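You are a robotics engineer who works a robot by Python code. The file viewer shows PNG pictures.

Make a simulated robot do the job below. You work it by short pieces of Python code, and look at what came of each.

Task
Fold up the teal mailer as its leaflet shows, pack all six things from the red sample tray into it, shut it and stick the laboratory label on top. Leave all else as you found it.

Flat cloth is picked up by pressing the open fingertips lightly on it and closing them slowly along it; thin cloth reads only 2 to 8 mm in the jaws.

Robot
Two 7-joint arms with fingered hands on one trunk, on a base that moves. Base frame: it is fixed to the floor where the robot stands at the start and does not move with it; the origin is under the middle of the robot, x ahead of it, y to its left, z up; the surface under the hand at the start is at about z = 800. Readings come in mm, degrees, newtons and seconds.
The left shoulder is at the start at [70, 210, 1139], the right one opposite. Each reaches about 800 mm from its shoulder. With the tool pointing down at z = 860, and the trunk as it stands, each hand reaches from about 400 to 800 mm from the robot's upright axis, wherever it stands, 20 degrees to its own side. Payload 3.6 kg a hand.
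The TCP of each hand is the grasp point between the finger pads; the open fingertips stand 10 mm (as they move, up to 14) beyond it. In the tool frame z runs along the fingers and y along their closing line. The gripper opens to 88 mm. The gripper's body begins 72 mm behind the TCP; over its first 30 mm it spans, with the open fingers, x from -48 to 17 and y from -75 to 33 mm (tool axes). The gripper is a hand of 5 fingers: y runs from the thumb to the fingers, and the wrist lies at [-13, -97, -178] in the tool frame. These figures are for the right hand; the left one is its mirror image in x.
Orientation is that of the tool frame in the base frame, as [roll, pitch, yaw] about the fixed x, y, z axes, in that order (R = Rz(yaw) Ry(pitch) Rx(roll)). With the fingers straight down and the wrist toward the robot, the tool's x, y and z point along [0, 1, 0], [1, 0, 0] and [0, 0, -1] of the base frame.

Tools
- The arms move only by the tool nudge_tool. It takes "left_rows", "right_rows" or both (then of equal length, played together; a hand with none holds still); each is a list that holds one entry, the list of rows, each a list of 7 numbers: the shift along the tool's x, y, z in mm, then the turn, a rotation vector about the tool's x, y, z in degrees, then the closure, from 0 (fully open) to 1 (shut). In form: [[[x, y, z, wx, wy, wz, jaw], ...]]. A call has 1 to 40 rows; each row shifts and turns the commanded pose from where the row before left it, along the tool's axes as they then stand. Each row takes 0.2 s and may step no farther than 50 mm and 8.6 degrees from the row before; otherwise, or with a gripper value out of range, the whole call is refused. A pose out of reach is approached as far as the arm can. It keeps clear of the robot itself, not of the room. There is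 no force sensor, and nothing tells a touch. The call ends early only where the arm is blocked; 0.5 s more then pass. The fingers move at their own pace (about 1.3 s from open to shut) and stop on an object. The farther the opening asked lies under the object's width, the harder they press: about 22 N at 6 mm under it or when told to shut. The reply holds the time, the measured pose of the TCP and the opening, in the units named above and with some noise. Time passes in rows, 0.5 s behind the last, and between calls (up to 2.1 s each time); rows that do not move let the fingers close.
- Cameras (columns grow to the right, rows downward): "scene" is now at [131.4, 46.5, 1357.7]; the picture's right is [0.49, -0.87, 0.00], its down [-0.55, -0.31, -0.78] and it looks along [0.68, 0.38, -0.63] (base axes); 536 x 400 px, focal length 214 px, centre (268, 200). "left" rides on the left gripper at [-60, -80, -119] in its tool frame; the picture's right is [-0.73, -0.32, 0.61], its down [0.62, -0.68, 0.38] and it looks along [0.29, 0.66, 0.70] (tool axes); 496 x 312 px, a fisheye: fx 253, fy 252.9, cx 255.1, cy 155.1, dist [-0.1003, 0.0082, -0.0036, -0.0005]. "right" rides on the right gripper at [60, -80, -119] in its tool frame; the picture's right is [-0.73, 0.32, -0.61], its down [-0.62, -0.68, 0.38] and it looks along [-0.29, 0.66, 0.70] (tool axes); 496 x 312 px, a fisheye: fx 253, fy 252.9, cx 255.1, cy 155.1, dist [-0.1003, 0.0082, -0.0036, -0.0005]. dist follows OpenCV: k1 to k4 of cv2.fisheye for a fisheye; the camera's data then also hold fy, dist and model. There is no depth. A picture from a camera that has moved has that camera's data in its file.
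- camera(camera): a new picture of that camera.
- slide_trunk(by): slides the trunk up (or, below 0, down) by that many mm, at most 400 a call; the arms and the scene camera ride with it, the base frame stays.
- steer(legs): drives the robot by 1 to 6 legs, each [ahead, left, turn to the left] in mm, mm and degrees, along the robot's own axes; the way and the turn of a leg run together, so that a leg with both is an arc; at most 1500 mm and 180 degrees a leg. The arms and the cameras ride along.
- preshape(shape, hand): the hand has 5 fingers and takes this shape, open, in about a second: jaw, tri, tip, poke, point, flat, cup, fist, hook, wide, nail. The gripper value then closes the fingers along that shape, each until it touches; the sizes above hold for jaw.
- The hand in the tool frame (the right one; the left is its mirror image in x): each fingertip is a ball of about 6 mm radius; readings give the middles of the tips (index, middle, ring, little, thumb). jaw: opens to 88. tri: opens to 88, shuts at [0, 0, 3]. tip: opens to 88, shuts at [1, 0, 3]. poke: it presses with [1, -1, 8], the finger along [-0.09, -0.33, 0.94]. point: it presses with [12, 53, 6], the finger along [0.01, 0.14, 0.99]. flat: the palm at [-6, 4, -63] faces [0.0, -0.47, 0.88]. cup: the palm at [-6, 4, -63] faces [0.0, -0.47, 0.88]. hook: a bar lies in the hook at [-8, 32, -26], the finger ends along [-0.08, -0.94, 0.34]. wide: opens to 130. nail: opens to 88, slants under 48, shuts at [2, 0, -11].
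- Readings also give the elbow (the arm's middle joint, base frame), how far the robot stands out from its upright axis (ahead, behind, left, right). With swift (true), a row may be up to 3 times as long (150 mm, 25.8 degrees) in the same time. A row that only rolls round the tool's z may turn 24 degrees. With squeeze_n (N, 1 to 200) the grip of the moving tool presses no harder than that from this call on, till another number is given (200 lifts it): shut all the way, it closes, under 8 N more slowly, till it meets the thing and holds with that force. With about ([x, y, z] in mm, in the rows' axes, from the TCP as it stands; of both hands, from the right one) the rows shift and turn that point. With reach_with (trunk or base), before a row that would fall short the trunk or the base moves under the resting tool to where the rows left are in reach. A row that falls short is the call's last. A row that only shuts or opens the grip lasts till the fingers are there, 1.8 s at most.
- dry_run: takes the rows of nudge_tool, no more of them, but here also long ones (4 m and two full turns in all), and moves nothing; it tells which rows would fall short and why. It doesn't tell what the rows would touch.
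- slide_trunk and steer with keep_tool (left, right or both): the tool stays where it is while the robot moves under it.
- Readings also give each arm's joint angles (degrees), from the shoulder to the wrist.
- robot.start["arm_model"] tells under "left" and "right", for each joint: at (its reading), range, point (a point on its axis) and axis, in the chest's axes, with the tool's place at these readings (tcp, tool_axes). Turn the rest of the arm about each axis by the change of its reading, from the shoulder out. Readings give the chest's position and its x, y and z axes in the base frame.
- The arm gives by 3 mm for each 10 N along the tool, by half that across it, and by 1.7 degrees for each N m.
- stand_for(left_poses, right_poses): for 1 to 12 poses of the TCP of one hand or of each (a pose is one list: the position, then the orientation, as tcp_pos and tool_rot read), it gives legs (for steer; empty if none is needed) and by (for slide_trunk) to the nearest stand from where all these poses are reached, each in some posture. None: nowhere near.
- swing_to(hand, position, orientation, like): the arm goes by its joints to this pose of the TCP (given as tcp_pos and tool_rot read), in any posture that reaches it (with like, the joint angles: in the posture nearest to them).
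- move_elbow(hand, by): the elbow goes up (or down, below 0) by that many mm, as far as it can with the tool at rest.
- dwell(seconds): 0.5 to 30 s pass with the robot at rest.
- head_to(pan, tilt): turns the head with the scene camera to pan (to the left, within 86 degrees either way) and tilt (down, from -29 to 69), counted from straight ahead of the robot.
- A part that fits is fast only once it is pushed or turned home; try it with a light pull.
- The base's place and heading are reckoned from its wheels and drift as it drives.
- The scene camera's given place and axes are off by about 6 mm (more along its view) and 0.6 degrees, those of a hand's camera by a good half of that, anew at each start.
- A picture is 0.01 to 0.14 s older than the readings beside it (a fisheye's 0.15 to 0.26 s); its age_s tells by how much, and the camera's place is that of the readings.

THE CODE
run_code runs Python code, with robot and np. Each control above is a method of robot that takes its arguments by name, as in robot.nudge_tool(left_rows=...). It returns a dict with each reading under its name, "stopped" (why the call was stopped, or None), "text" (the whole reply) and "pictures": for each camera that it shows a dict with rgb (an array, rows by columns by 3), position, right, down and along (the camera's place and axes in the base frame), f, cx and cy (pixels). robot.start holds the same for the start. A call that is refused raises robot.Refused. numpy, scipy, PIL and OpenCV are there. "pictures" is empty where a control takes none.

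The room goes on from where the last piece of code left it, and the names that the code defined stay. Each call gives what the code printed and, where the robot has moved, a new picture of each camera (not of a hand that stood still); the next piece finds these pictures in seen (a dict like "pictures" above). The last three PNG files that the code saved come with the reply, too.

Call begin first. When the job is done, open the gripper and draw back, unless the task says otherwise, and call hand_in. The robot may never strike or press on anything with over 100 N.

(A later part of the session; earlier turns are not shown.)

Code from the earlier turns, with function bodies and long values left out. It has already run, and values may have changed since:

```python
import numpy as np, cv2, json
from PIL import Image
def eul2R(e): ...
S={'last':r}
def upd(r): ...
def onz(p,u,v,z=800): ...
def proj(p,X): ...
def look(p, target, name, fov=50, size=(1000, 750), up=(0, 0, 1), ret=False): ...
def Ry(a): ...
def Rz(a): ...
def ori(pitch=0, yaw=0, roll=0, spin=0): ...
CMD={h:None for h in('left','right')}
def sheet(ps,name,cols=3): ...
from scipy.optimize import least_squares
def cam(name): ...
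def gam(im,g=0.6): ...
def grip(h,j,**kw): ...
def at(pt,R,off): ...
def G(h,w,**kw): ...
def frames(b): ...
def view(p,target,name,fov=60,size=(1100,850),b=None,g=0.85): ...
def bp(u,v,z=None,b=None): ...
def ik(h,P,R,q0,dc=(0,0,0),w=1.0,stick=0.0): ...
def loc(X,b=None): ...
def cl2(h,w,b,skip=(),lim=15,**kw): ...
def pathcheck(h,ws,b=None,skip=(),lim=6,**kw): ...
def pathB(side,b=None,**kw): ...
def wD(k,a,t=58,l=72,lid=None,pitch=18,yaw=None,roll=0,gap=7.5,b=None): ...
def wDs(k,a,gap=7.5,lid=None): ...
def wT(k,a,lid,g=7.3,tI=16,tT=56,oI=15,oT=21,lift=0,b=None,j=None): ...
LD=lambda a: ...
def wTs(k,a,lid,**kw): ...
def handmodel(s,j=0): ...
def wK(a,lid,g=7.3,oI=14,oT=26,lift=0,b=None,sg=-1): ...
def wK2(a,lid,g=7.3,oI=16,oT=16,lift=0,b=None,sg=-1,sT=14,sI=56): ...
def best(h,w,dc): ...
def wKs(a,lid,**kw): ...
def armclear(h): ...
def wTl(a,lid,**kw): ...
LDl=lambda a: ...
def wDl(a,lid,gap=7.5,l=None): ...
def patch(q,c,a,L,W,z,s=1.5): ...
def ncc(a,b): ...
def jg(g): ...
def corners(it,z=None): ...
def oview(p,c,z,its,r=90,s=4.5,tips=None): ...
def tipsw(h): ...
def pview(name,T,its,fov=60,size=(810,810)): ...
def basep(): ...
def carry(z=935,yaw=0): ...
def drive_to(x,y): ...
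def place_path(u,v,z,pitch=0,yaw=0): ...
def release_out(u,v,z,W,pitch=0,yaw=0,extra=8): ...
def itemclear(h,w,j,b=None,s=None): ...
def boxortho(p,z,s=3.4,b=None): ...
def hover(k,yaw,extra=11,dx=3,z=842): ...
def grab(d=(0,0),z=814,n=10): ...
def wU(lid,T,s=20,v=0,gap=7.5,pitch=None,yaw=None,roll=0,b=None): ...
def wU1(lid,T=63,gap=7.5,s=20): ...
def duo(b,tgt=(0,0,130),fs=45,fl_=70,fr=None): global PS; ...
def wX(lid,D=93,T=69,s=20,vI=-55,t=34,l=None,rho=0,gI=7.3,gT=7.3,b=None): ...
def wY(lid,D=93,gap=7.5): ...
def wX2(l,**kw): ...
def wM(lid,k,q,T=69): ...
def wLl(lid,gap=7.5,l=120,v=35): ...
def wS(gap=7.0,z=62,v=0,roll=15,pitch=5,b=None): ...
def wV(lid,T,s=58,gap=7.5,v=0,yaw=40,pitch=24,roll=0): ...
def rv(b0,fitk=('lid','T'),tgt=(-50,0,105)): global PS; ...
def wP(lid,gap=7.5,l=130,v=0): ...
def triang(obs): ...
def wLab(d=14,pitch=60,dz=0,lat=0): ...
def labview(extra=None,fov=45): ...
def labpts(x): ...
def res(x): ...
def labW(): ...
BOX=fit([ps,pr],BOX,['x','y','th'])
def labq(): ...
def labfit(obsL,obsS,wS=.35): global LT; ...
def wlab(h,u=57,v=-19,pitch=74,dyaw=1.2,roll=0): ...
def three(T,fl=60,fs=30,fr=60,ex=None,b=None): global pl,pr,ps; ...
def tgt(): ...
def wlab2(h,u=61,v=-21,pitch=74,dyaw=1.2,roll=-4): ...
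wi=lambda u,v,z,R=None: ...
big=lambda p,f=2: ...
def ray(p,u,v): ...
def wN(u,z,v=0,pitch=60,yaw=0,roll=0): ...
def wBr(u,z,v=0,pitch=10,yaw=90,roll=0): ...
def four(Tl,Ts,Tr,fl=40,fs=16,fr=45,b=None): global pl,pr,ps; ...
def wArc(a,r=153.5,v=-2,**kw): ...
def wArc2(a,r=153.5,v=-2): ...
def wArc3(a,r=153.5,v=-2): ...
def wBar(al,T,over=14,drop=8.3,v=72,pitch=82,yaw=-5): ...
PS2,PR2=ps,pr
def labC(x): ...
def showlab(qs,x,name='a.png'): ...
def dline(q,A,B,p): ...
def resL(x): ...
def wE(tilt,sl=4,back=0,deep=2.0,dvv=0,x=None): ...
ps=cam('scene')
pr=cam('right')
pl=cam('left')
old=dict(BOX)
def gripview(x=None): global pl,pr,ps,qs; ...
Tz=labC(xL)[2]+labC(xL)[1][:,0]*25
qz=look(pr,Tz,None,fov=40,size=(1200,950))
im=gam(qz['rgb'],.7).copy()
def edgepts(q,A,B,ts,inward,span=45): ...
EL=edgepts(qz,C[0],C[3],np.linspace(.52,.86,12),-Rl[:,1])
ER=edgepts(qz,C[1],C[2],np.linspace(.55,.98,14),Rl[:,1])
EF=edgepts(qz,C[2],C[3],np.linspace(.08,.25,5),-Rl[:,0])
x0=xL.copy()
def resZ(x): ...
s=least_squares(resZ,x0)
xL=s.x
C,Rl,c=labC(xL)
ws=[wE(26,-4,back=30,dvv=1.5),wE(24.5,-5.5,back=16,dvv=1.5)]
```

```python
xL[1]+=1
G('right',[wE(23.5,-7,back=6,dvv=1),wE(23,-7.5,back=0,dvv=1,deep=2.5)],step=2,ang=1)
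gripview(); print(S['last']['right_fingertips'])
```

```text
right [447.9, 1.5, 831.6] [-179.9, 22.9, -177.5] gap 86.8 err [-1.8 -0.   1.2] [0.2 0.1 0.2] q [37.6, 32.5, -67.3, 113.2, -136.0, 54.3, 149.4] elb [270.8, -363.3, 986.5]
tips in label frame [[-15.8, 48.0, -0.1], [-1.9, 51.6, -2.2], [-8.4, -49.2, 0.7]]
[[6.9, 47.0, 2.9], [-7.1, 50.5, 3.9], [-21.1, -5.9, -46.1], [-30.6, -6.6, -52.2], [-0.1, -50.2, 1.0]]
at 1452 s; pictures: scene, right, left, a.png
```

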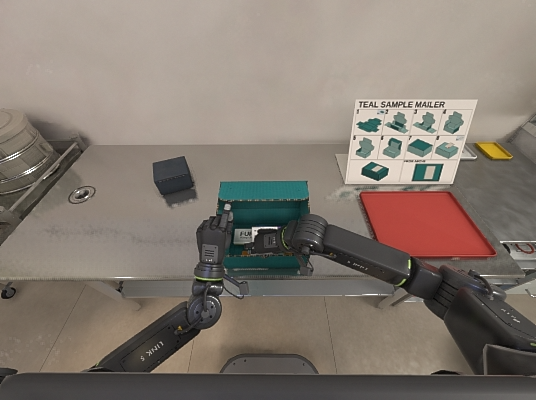

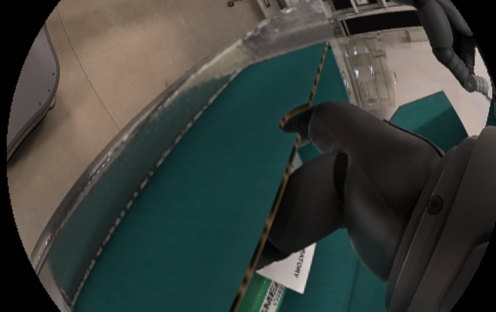

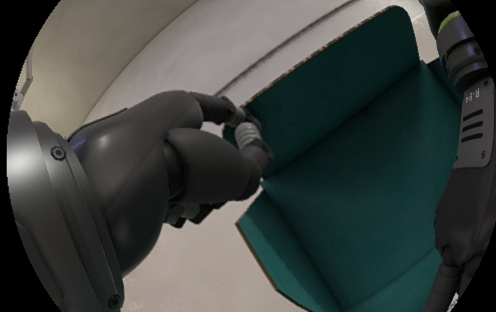

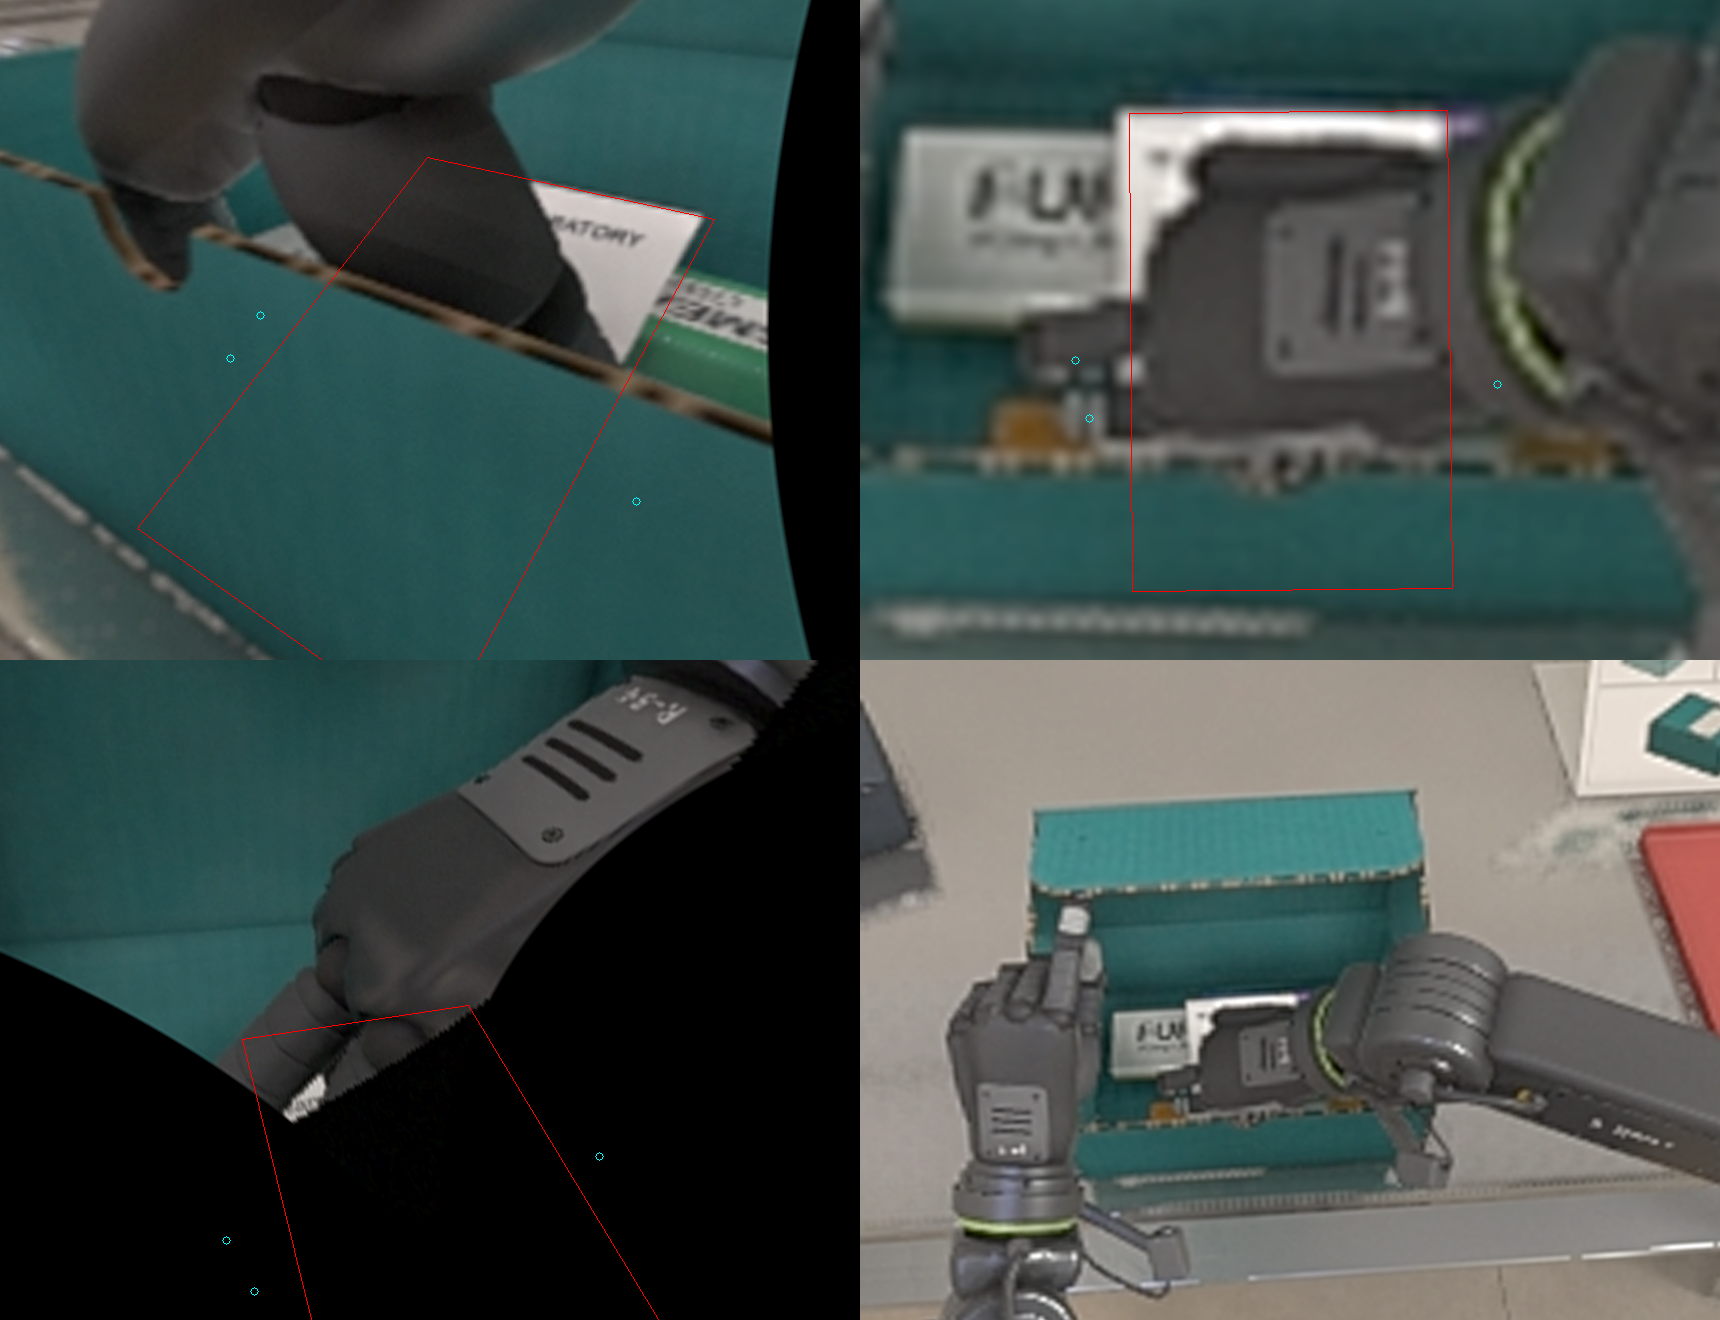

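```python
G('right',[wE(23,-7,back=0,dvv=1.2,deep=4)],step=1,ang=1)
C,Rl,c=labC(xL); print(((tipsw('right')[[0,1,4]]-c)@Rl).round(1).tolist())
r=grip('right',jg(81),squeeze_n=3); print(r['right_finger_gap'],r['right_fingertips'])
r=grip('right',1,squeeze_n=3); print(r['right_finger_gap'],r['right_fingertips'])
r=upd(robot.dwell(seconds=0.8)); print(r['right_finger_gap'],r['right_fingertips'])
gripview()
```

```text
right [448.8, 1.2, 832.1] [-179.9, 22.9, -177.5] gap 86.8 err [-2.  -0.6  2.9] [0.2 0.1 0.2] q [37.6, 32.4, -67.3, 112.9, -136.0, 54.2, 149.3] elb [269.0, -358.6, 989.3]
[[-14.8, 47.7, -0.1], [-0.9, 51.2, -2.2], [-7.4, -49.5, 0.7]]
80.9 [[7.0, 45.0, 4.0], [-6.9, 48.0, 2.9], [-21.1, -5.9, -46.1], [-30.6, -6.6, -52.2], [-0.4, -47.0, 2.1]]
74.7 [[7.4, 43.0, 4.0], [-7.1, 43.2, 3.3], [-20.9, -6.7, -48.7], [-31.1, -6.9, -53.5], [-0.1, -42.6, 2.4]]
76.1 [[7.4, 43.0, 4.0], [-7.3, 41.8, 3.3], [-20.3, -4.6, -50.1], [-30.5, -6.8, -55.4], [-0.8, -43.0, 3.1]]
tips in label frame [[-15.4, 43.8, -1.0], [-0.7, 42.6, -1.5], [-6.9, -42.2, -1.4]]
at 1458 s; pictures: scene, right, a.png
```

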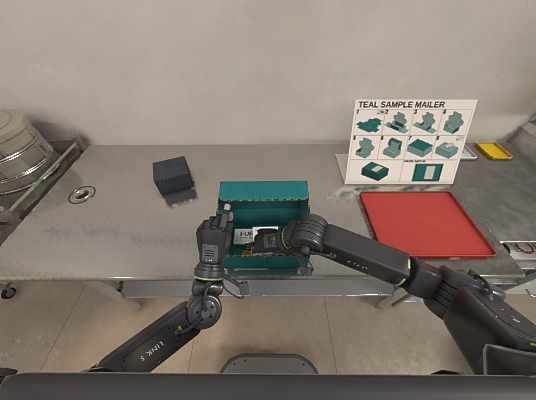

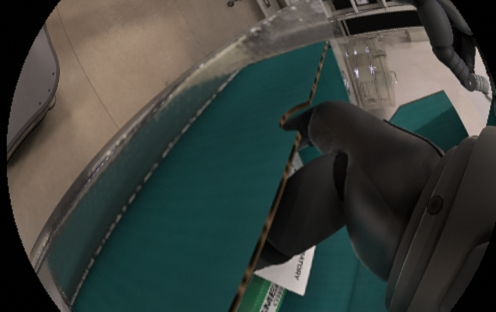

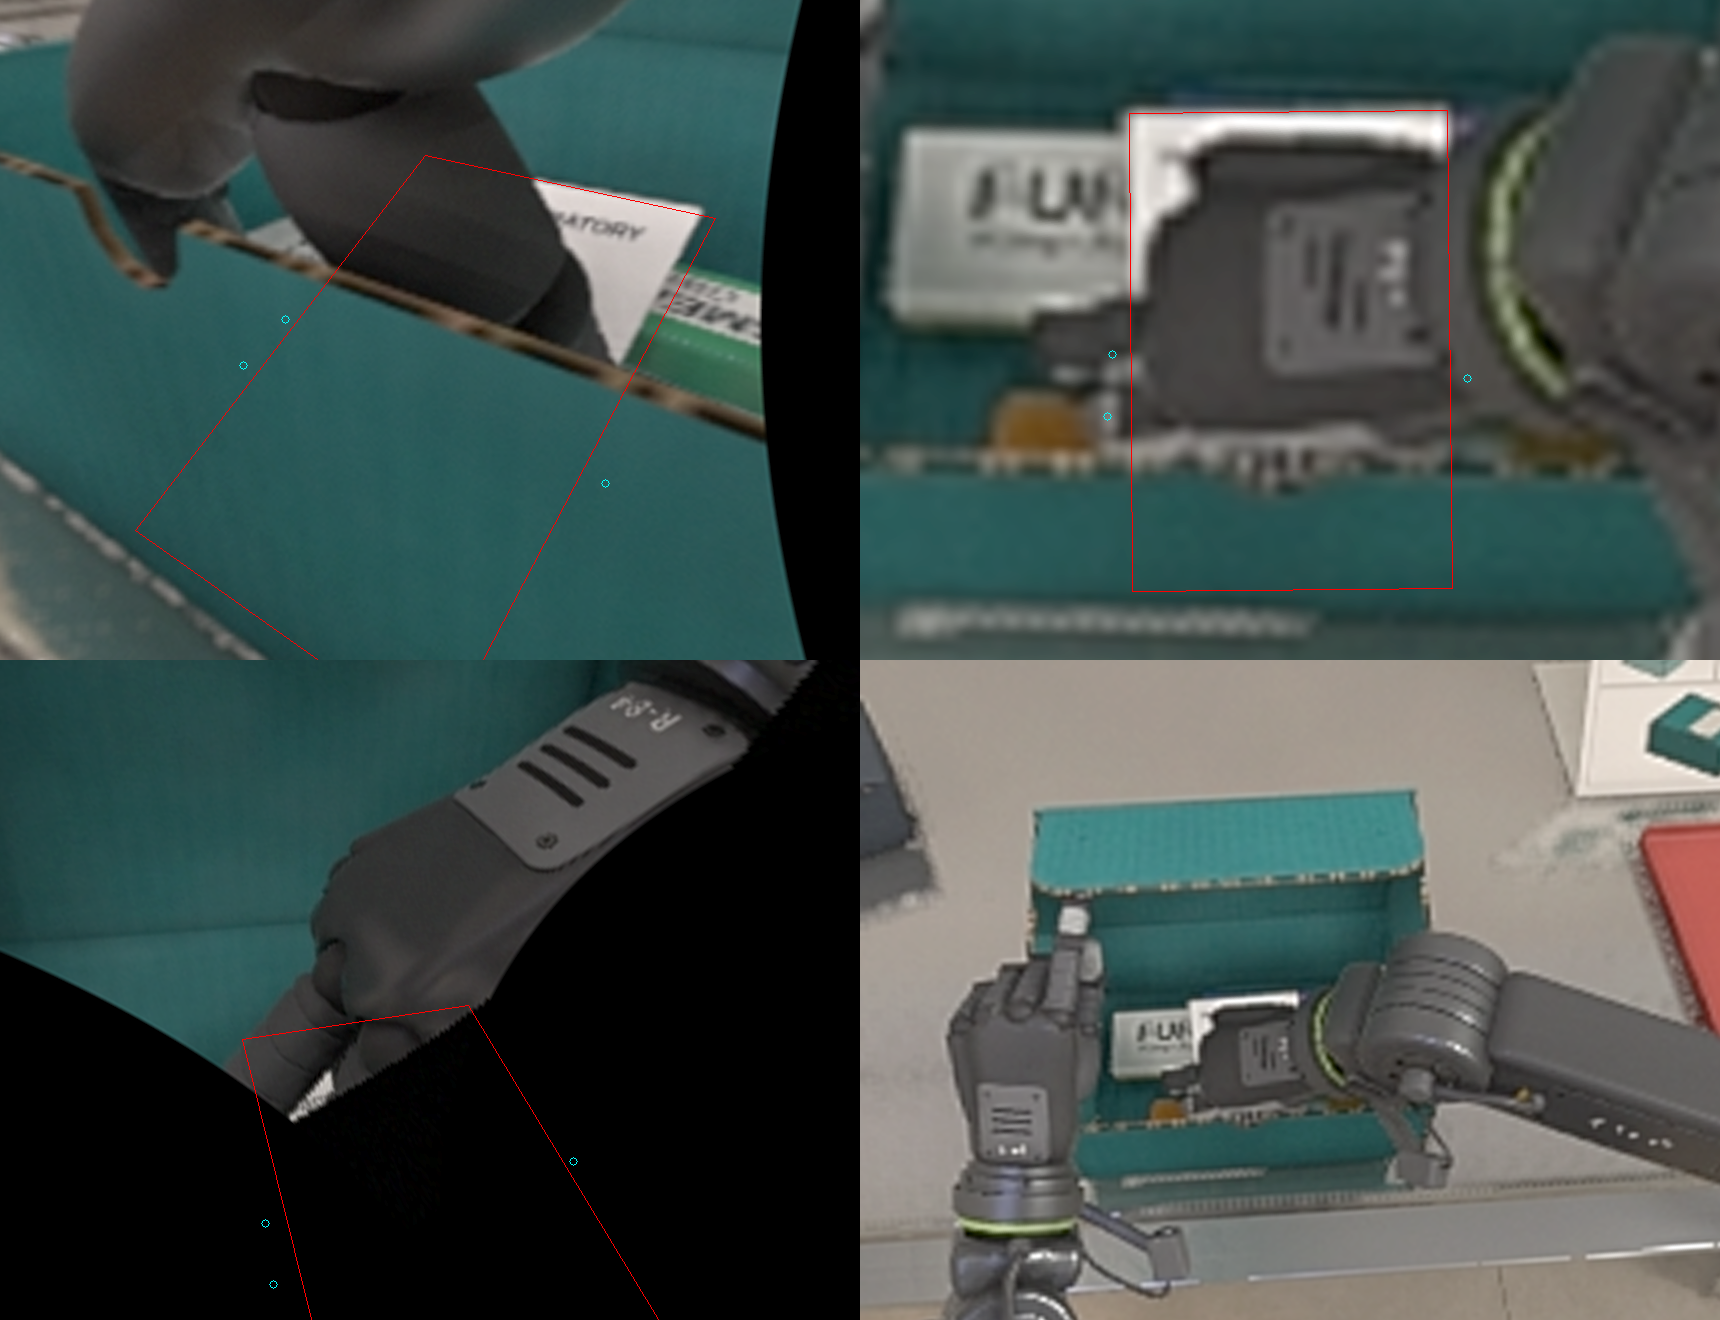

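```python
r=S['last']; Pm=np.array(r['right_tcp_pos']); Rm=eul2R(r['right_tool_rot'])
LR=(labC(xL)[0]-Pm)@Rm; print(LR.round(1))
def labR(w=None):
    if w is None: r=S['last']; w=(np.array(r['right_tcp_pos']),eul2R(r['right_tool_rot']))
    return w[0]+LR@w[1].T
P0=CMD['right'][0].copy(); du=frames(BOX)['base'][:3,0]; dv=frames(BOX)['base'][:3,1]
def wO(dz,tilt,u=3,v=0): return (P0+du*u+dv*v+[0,0,dz],wE(tilt)[1])
ws=[wO(8,23,2),wO(20,24,4),wO(45,28,3),wO(70,31,1),wO(100,32,0)]
pathcheck('right',ws,lim=12,j=0.13)
for w in ws: print([loc(p).round().tolist() for p in labR(w)])
G('right',ws[:2],step=3,ang=1)
def rview(T=None,fr=75):
    global pl,ps,pr
    pl=cam('left'); ps=cam('scene'); pr=cam('right'); T0=labR().mean(0); ims=[]
    for p,f in ((pr,fr),(ps,22),(pl,70)):
        q=look(p,T0,None,fov=f,size=(860,660)); im=gam(q['rgb'],.75).copy(); cv2.polylines(im,[np.round(proj(q,labR())).astype(np.int32)],True,(255,0,0),1); ims.append(im)
    ims.append(view(ps,bp(-30,-30,950),None,fov=50,size=(860,660))); sheet(ims,'a.png',2); print('gap',S['last']['right_finger_gap'],S['last']['right_fingertips'])
rview()
```

```text
[[ 49.   37.3   6.3]
 [ 49.2 -38.7   5.8]
 [-64.4 -39.   -3.4]
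 [-64.6  37.   -2.8]]
right path 9 steps; worst [((-4.8, 'T', 'wrist2'), 1), ((-3.5, 'T', 'wrist2'), 2), ((0.9, 'T', 'wrist2'), 3), ((1.4, 'T', 'wrist2'), 0)]
[[-71.0, 35.0, 11.0], [-70.0, -41.0, 12.0], [31.0, -39.0, 65.0], [30.0, 37.0, 64.0]]
[[-69.0, 35.0, 22.0], [-68.0, -41.0, 23.0], [32.0, -39.0, 78.0], [31.0, 37.0, 77.0]]
[[-68.0, 35.0, 44.0], [-67.0, -41.0, 45.0], [29.0, -39.0, 107.0], [28.0, 37.0, 106.0]]
[[-68.0, 35.0, 67.0], [-67.0, -41.0, 68.0], [25.0, -39.0, 134.0], [24.0, 37.0, 134.0]]
[[-69.0, 35.0, 97.0], [-68.0, -41.0, 97.0], [24.0, -39.0, 165.0], [23.0, 37.0, 165.0]]
right [453.7, 0.9, 850.5] [-179.8, 23.7, -177.4] gap 74.6 err [-1.1 -1.   1.3] [0.1 0.3 0.3] q [39.9, 32.9, -67.1, 114.9, -135.2, 55.9, 150.6] elb [275.5, -365.3, 996.3]
gap 74.6 [[7.4, 43.0, 4.0], [-7.8, 41.5, 3.6], [-21.4, -5.8, -50.9], [-30.5, -6.8, -55.4], [0.3, -39.1, 2.5]]
at 1461 s; pictures: scene, right, a.png
```

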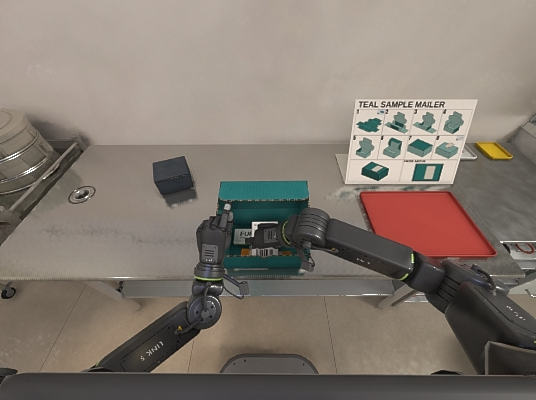

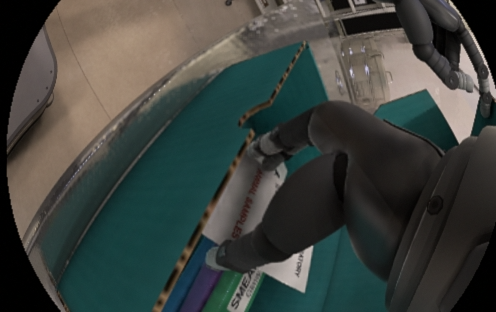

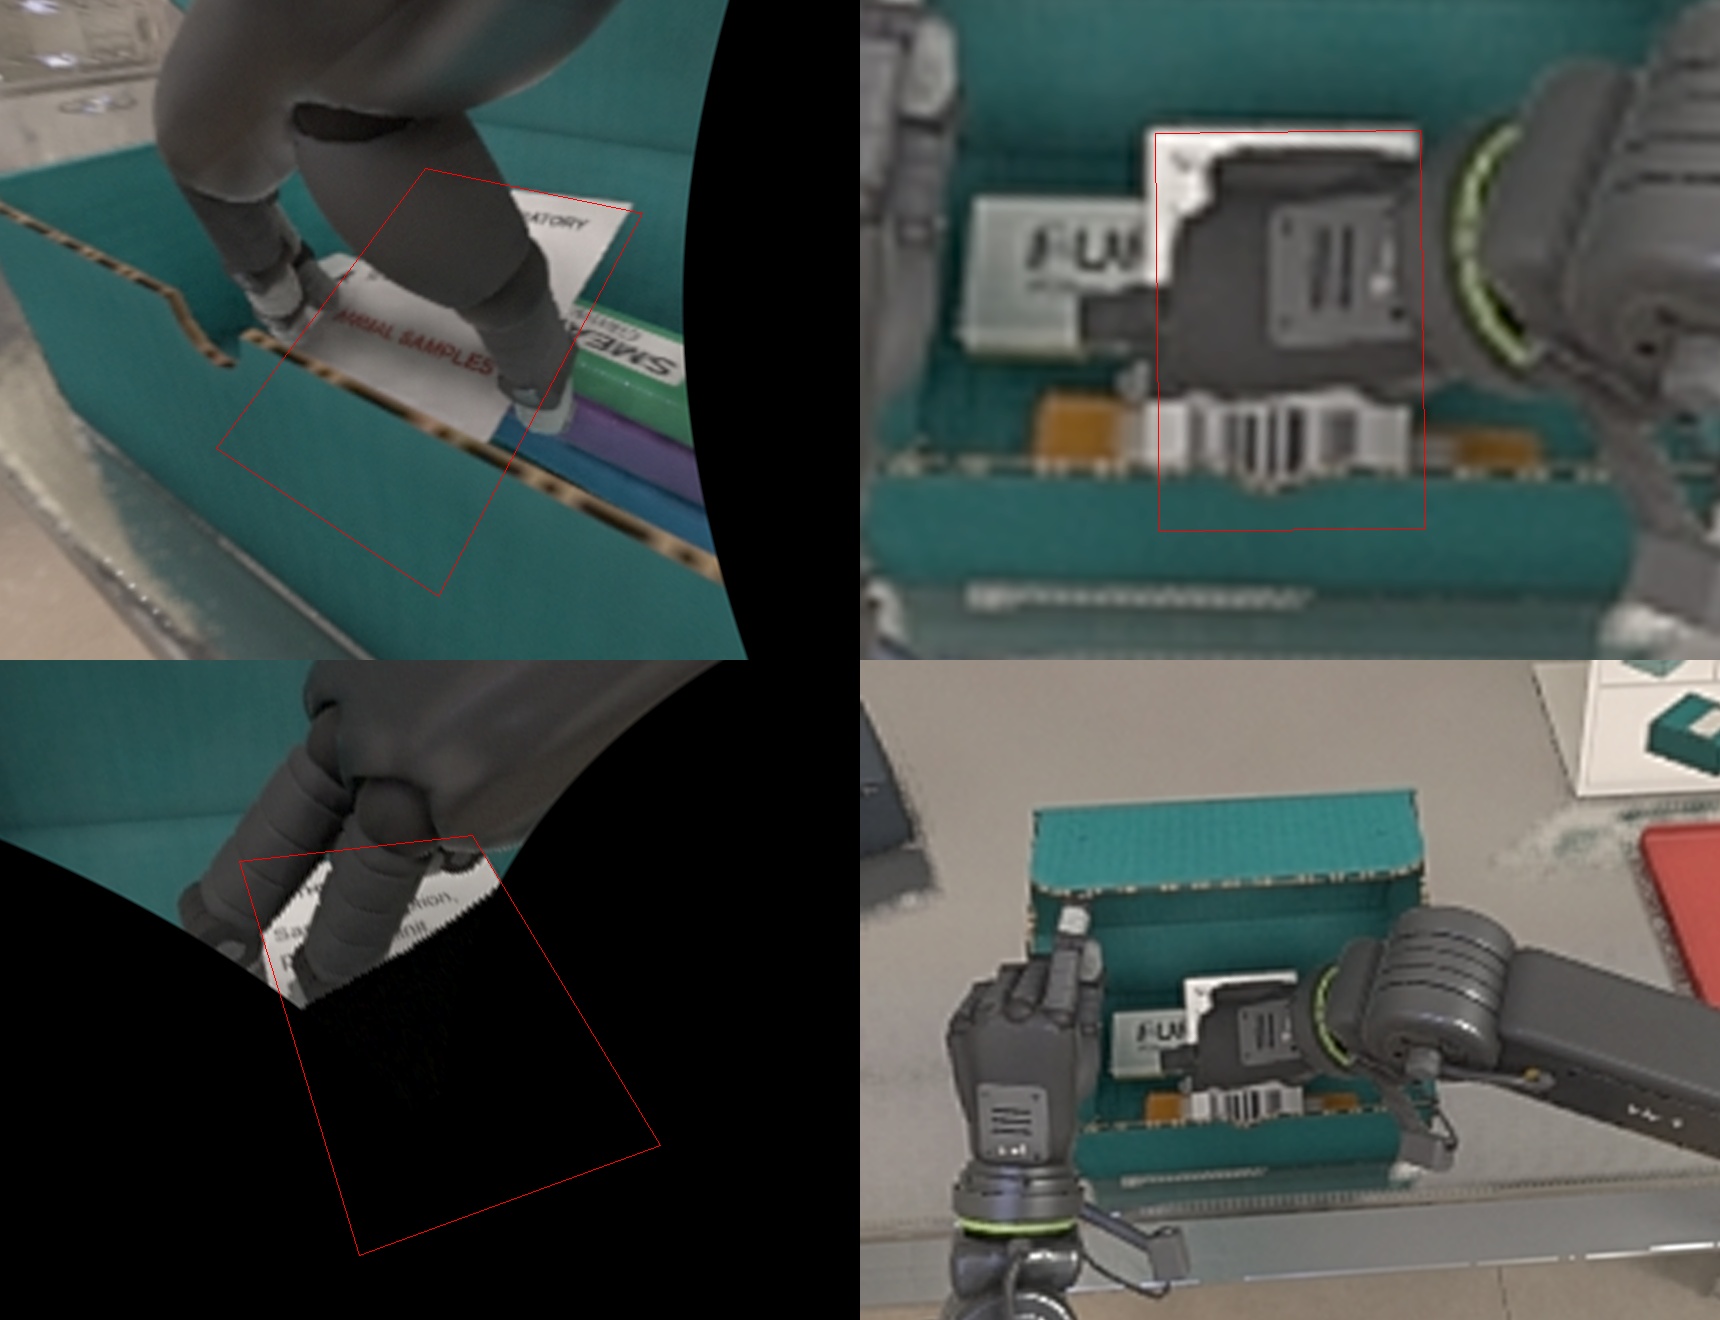

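```python
ws=[wO(26,27,4),wO(45,30,2),wO(70,32,0),wO(103,32,-1)]
pathcheck('right',ws,lim=12,j=0.13)
G('right',ws,step=5,ang=1)
rview()
```

```text
right path 8 steps; worst [((1.3, 'T', 'wrist2'), 0), ((3.8, 'T', 'wrist2'), 1), ((7.8, 'T', 'wrist2'), 2), ((11.9, 'T', 'wrist2'), 3)]
right [449.6, 1.0, 933.7] [-179.8, 31.7, -177.4] gap 18.1 err [-0.2 -0.8  1.5] [0.1 0.3 0.3] q [44.6, 33.6, -63.5, 127.2, -139.1, 65.2, 156.7] elb [292.6, -372.5, 1009.4]
gap 18.1 [[7.0, 40.4, 5.8], [-7.0, 2.3, 3.0], [-21.6, -6.4, -46.3], [-29.8, -7.2, -52.5], [1.4, -4.0, 3.6]]
at 1466 s; pictures: scene, right, a.png
```

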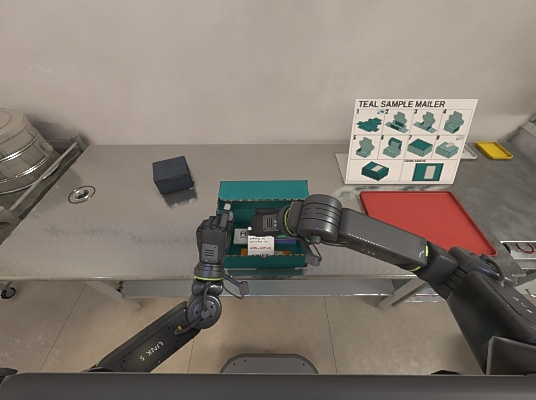

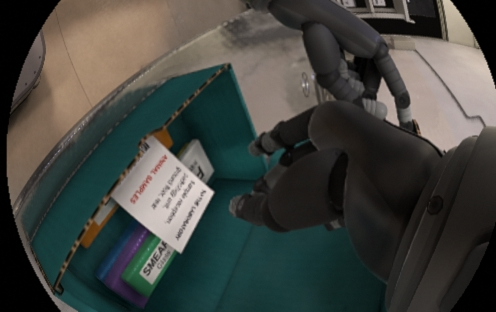

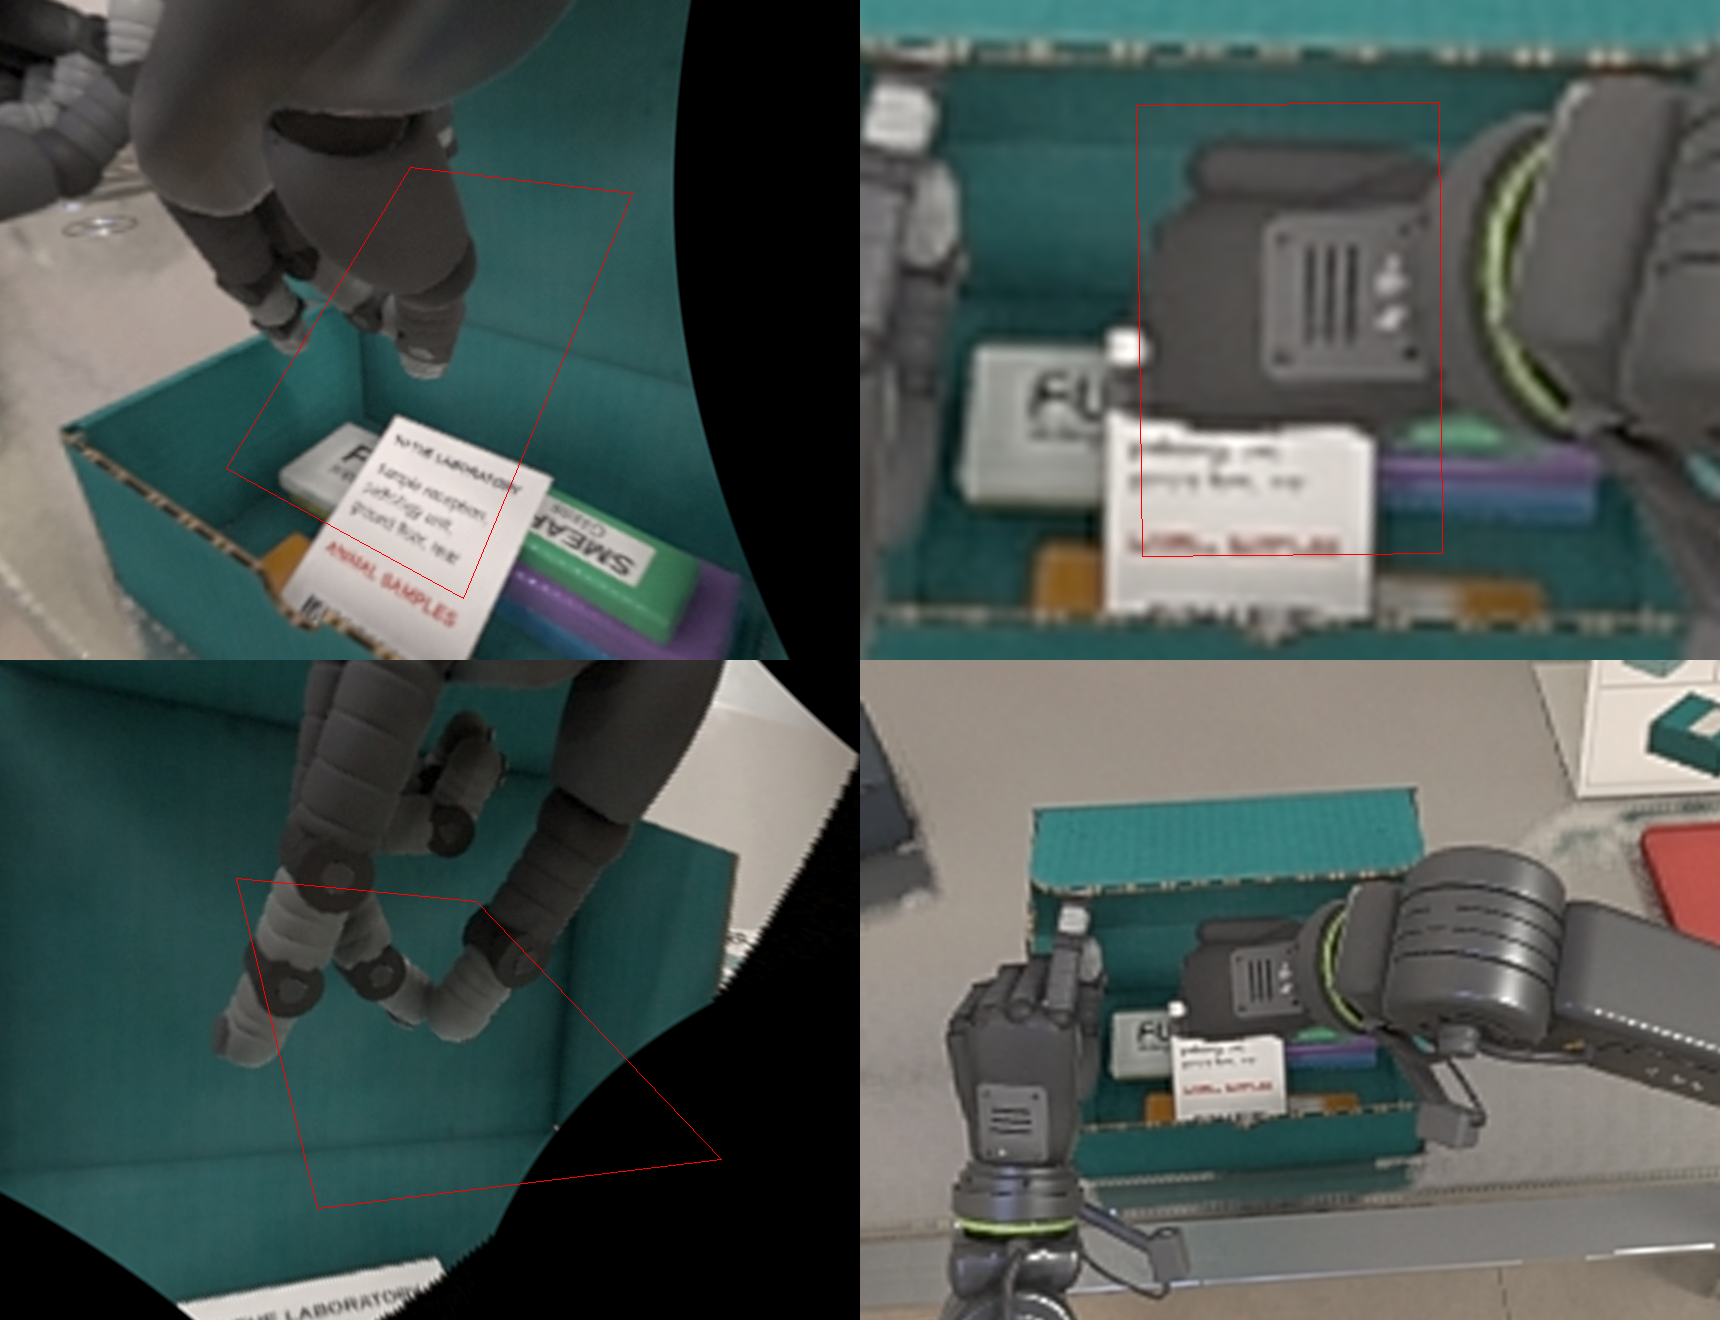

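```python
r=grip('right',jg(60),squeeze_n=3); r=grip('right',jg(36)); r=upd(robot.dwell(seconds=0.6)); print(r['right_finger_gap'],r['right_fingertips'])
pr=cam('right'); pl=cam('left'); ps=cam('scene'); PRa=pr
T0=bp(-20,-5,835); qa=look(pr,T0,None,fov=55,size=(1200,950))
Pm=np.array(r['right_tcp_pos']); Rm=eul2R(r['right_tool_rot'])
# side view of the hand: resample onto the tool's x=0 plane
def sideview(p,Pm,Rm,x=0,s=7):
    ys=np.arange(70,-70,-1/s); zs=np.arange(-90,25,1/s); Y,Z=np.meshgrid(ys,zs); P=Pm+x*Rm[:,0]+Y[...,None]*Rm[:,1]+Z[...,None]*Rm[:,2]
    uv=proj(p,P).astype(np.float32); im=gam(cv2.remap(np.ascontiguousarray(p['rgb']),uv[...,0],uv[...,1],cv2.INTER_CUBIC),.6).copy()
    for y in range(-60,61,20): X=int((70-y)*s); cv2.line(im,(X,0),(X,im.shape[0]),(255,255,0),1); cv2.putText(im,str(y),(X+2,12),0,.5,(255,255,0),1)
    for z in range(-80,21,20): Yp=int((z+90)*s); cv2.line(im,(0,Yp),(im.shape[1],Yp),(255,255,0),1); cv2.putText(im,str(z),(2,Yp-2),0,.5,(255,255,0),1)
    return im
Image.fromarray(gam(qa['rgb'],.75)).save('a.png'); Image.fromarray(sideview(pl,Pm,Rm)).save('b.png')
print((np.array(pl['position'])-Pm)@Rm)
```

```text
35.7 [[6.7, 23.6, 3.2], [-7.8, 23.6, 2.7], [-20.8, -5.1, -46.1], [-30.5, -6.4, -52.3], [0.0, -24.8, 3.1]]
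[107.6  59.2 -56.4]
at 1472 s; pictures: scene, right, left, a.png, b.png
```

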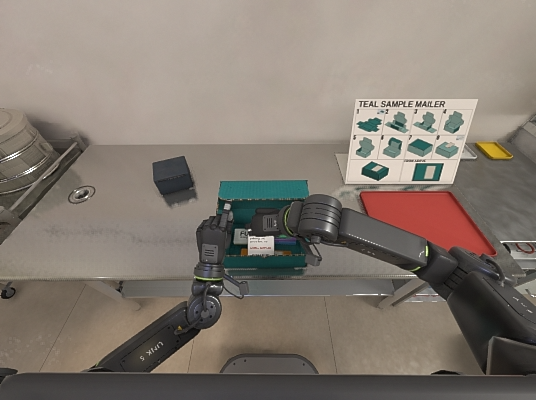

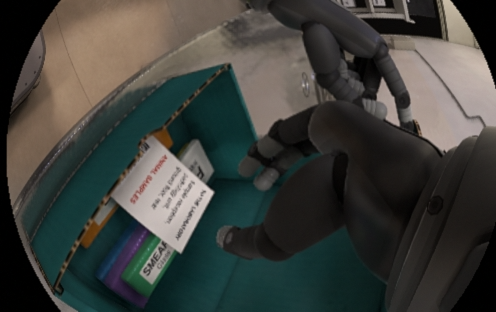

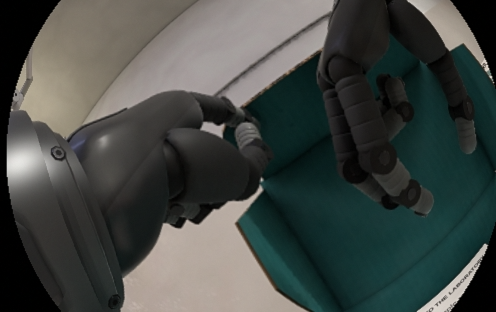

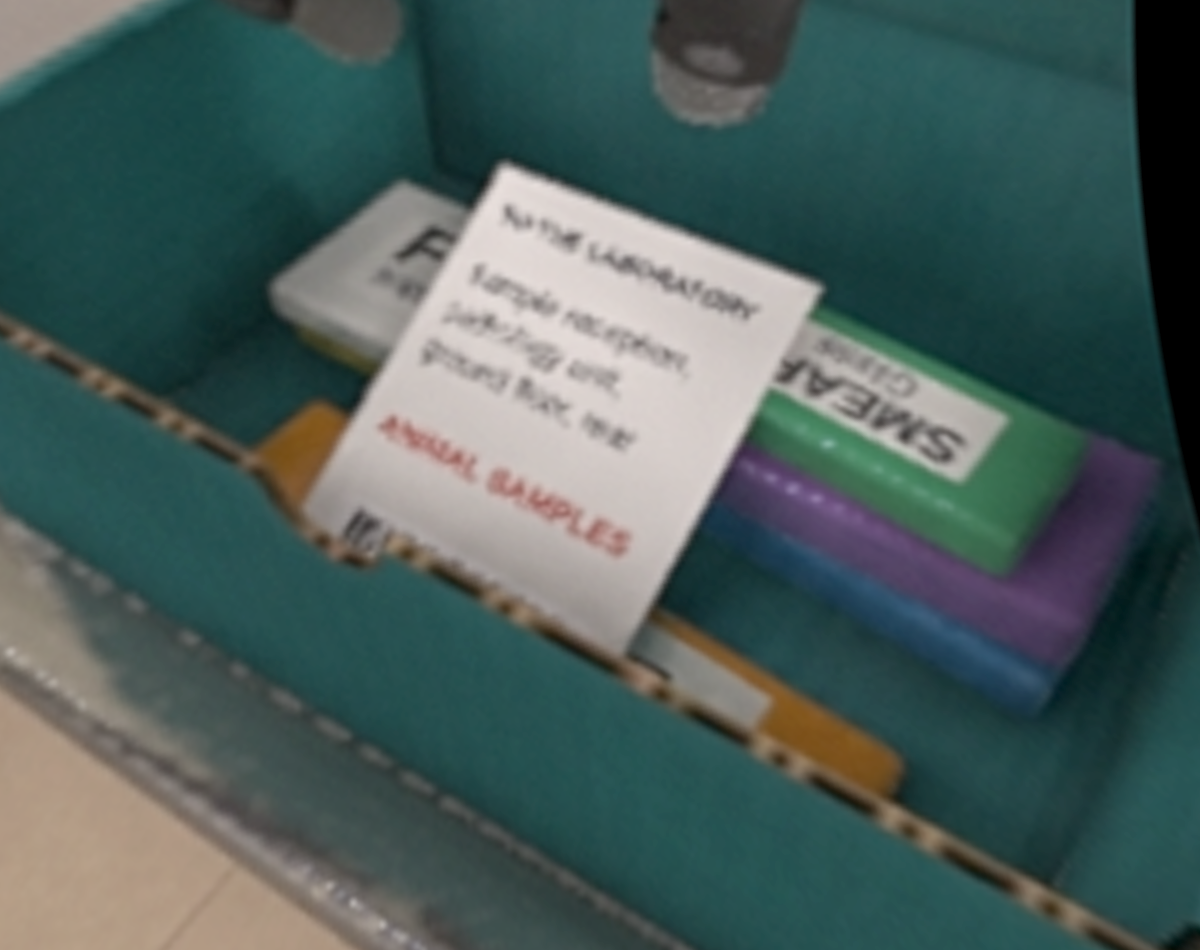

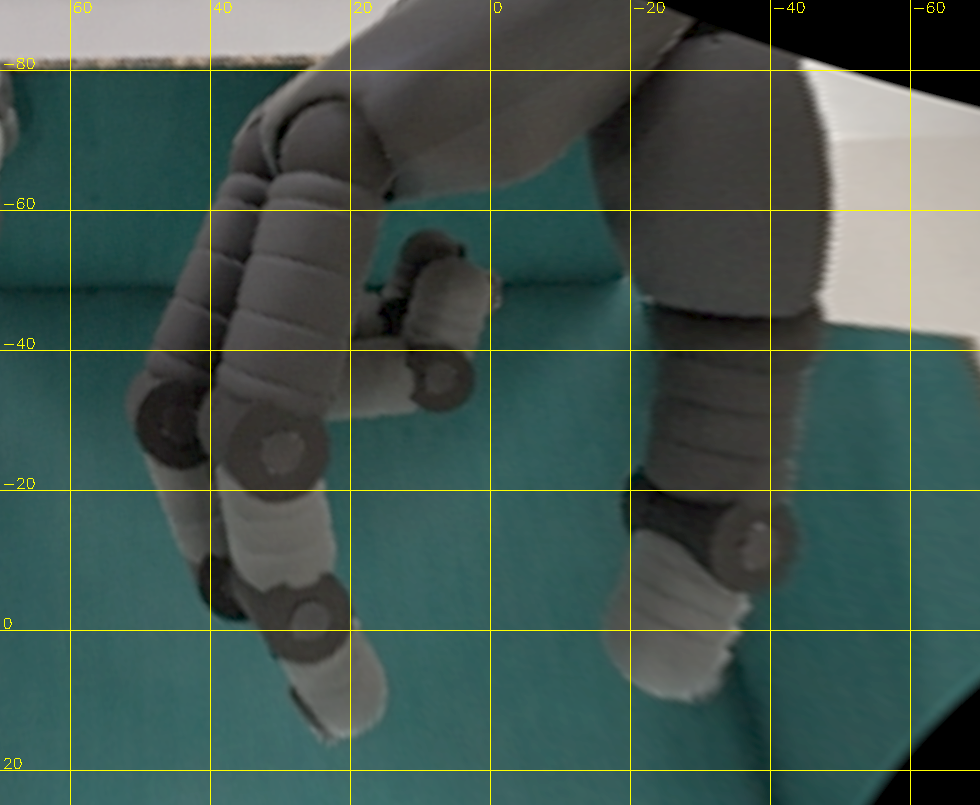

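```python
x0=xL.copy(); x0[1]+=12
def resZ(x):
    C=labC(x)[0]
    e=list(proj(qa,C[3])-(504,160))+list(proj(qa,C[2])-(824,288))+[dline(qa,C[0],C[3],(304,508)),dline(qa,C[1],C[2],(627,652))]
    return np.r_[e,(x-x0)*np.array([1,.05,1,.2,2,2])]
s=least_squares(resZ,x0); xL=s.x; print(xL.round(1),s.fun.round(1)); print([loc(c).round(1) for c in labC(xL)[0]])
for nm,p,zs in (('orange rear top R',(900,765),(12,16,20)),('orange rear top near label',(657,608),(12,16,20)),('orange rear top L',(322,402),(12,16,20)),('blue front bottom R',(1030,715),(2.5,)),('blue front bottom',(700,540),(2.5,)),('purple front top R',(1060,640),(24,28)),('purple front top',(790,488),(24,28)),('green front top',(825,442),(36,40)),('FUR front-left top',(275,290),(30,35,40))):
    print(nm,[loc(onz(qa,*p,801+z)).round(1).tolist() for z in zs])
qsn=look(PS2,bp(-20,-15,840,b=old),None,fov=14,size=(800,700))
for z in (12,16,20): print('scene orange',z,loc(onz(qsn,60,432,801+z),old).round(1),loc(onz(qsn,720,478,801+z),old).round(1))
```

```text
[-24.2  11.5  30.9  -0.4  28.1  -0.6] [ 0.4  0.6  0.1 -0.5  1.4 -0.7 -0.1  0.1 -1.9 -0.3  1.2 -0.6]
[array([-74. ,  49.8,   3.7]), array([-74.9, -26.1,   4.4]), array([ 25.6, -26.8,  58.1]), array([26.5, 49.2, 57.4])]
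orange rear top R [[-32.7, -77.4, 12.0], [-34.9, -77.4, 16.0], [-37.1, -77.5, 20.0]]
orange rear top near label [[-27.5, -23.3, 12.0], [-29.8, -24.5, 16.0], [-32.1, -25.6, 20.0]]
orange rear top L [[-20.8, 70.3, 12.0], [-23.3, 67.2, 16.0], [-25.7, 64.0, 20.0]]
blue front bottom R [[-4.0, -94.3, 2.5]]
blue front bottom [[-1.9, -19.3, 2.5]]
purple front top R [[-0.7, -92.4, 24.0], [-3.7, -92.2, 28.0]]
purple front top [[4.8, -34.8, 24.0], [1.6, -35.8, 28.0]]
green front top [[9.4, -38.4, 36.0], [5.8, -39.4, 40.0]]
FUR front-left top [[-11.1, 88.5, 30.0], [-14.8, 83.7, 35.0], [-18.4, 78.9, 40.0]]
scene orange 12 [-27.2  54.3  12. ] [-31.9 -80.6  12. ]
scene orange 16 [-29.3  53.8  16. ] [-34.  -80.2  16. ]
scene orange 20 [-31.3  53.2  20. ] [-36.  -79.9  20. ]
at 1472 s; pictures: none, as the robot has not moved
```

```python
def wS2(pitch,tilt,gap,vv,nn,s=5,x=None):
    # thumb ball at (s, vv, nn) from the label's right edge, in the label's frame
    x=xL if x is None else x; C,Rl,c=labC(x)
    R=Rz(BOX['th']+x[3])@Ry(-tilt)@ori(pitch,90)
    P,R=at(c+Rl@np.array([s,-38+vv,nn]),R,(0,-6.8-gap/2,3))
    return (P,R,jg(gap))
qr=np.array(S['last']['right_joint angles'])
for tilt in (18,23,28):
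  for p in (15,20,25,30):
    w=wS2(p,tilt,38,-3,-12); q,e,m,_=ik('right',w[0],w[1],qr)
    print(tilt,p,'e%.0f m%.0f'%(e,m),cl2('right',w[:2],BOX,lim=12,j=w[2]))
```

```text
18 15 e0 m39 [(-16.2, 'DR', 'wrist2'), (-6.5, 'DR', 'wrist')]
18 20 e0 m41 [(-7.3, 'DR', 'wrist'), (-4.6, 'DR', 'wrist2'), (9.2, 'SR', 'cam'), (10.8, 'IR', 'wrist'), (10.8, 'MR', 'wrist')]
18 25 e0 m43 [(-8.4, 'DR', 'wrist'), (2.6, 'IR', 'wrist'), (2.6, 'MR', 'wrist'), (4.3, 'SR', 'wrist'), (6.3, 'FR', 'wrist')]
18 30 e0 m45 [(-8.4, 'DR', 'wrist'), (-4.9, 'IR', 'wrist'), (-4.9, 'MR', 'wrist'), (-4.3, 'SR', 'wrist'), (-1.3, 'FR', 'wrist')]
23 15 e0 m37 [(-8.8, 'DR', 'wrist2'), (4.7, 'DR', 'wrist')]
23 20 e0 m38 [(0.3, 'DR', 'wrist2'), (2.6, 'DR', 'wrist'), (8.8, 'IR', 'wrist'), (8.8, 'MR', 'wrist'), (11.5, 'SR', 'wrist')]
23 25 e0 m41 [(0.6, 'IR', 'wrist'), (0.6, 'MR', 'wrist'), (0.9, 'DR', 'wrist'), (2.5, 'SR', 'wrist'), (4.1, 'FR', 'wrist')]
23 30 e0 m43 [(-6.7, 'IR', 'wrist'), (-6.7, 'MR', 'wrist'), (-6.1, 'SR', 'wrist'), (-3.4, 'FR', 'wrist'), (-0.5, 'DR', 'wrist')]
28 15 e0 m35 [(1.3, 'DR', 'wrist2'), (9.3, 'F', 'palm')]
28 20 e0 m37 [(6.1, 'IR', 'wrist'), (6.1, 'MR', 'wrist'), (7.8, 'DR', 'wrist2'), (9.0, 'SR', 'wrist'), (9.3, 'F', 'palm')]
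28 25 e0 m39 [(-2.0, 'IR', 'wrist'), (-2.0, 'MR', 'wrist'), (-0.0, 'SR', 'wrist'), (1.2, 'FR', 'wrist'), (6.5, 'F', 'wrist')]
28 30 e0 m42 [(-9.2, 'IR', 'wrist'), (-9.2, 'MR', 'wrist'), (-8.5, 'SR', 'wrist'), (-6.1, 'FR', 'wrist'), (4.1, 'F', 'wrist')]
at 1472 s; pictures: none, as the robot has not moved
```

```python
ws=[wS2(8,31,44,-14,70,s=25),wS2(16,29,44,-14,35,s=10),wS2(20,28,44,-14,10),wS2(20,28,44,-13,-10)]
pathcheck('right',ws,lim=12,j=jg(44))
G('right',ws,step=6,ang=2,dry=True)
```

```text
right path 9 steps; worst [((6.4, 'IR', 'wrist'), 8)]
19 rows: ['every row is in reach']
at 1472 s; pictures: scene
```

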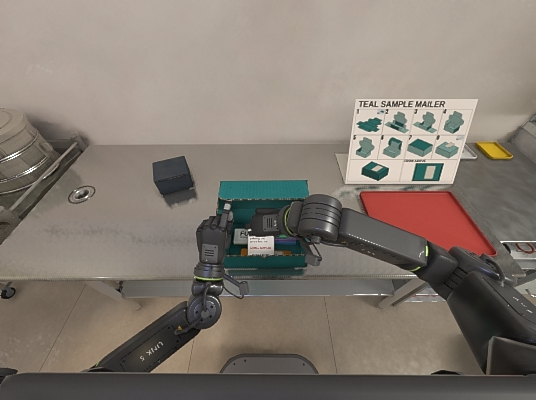

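```python
G('right',ws[:3],step=6,ang=2)
gripview(); print(S['last']['right_fingertips'])
```

```text
right [448.0, -11.2, 855.9] [159.9, 28.1, -179.4] gap 43.0 err [-1.8 -0.1  1.1] [ 0.1 -0.1  0. ] q [37.7, 44.0, -69.4, 113.5, -110.4, 27.7, 125.1] elb [249.4, -416.8, 1011.1]
tips in label frame [[-2.9, -0.0, 31.7], [12.3, 0.3, 31.7], [4.9, -52.3, 11.3]]
[[6.8, 26.9, 2.8], [-8.4, 27.2, 2.9], [-20.8, -5.1, -46.1], [-30.5, -6.4, -52.3], [-1.0, -29.2, 3.4]]
at 1475 s; pictures: scene, right, a.png
```

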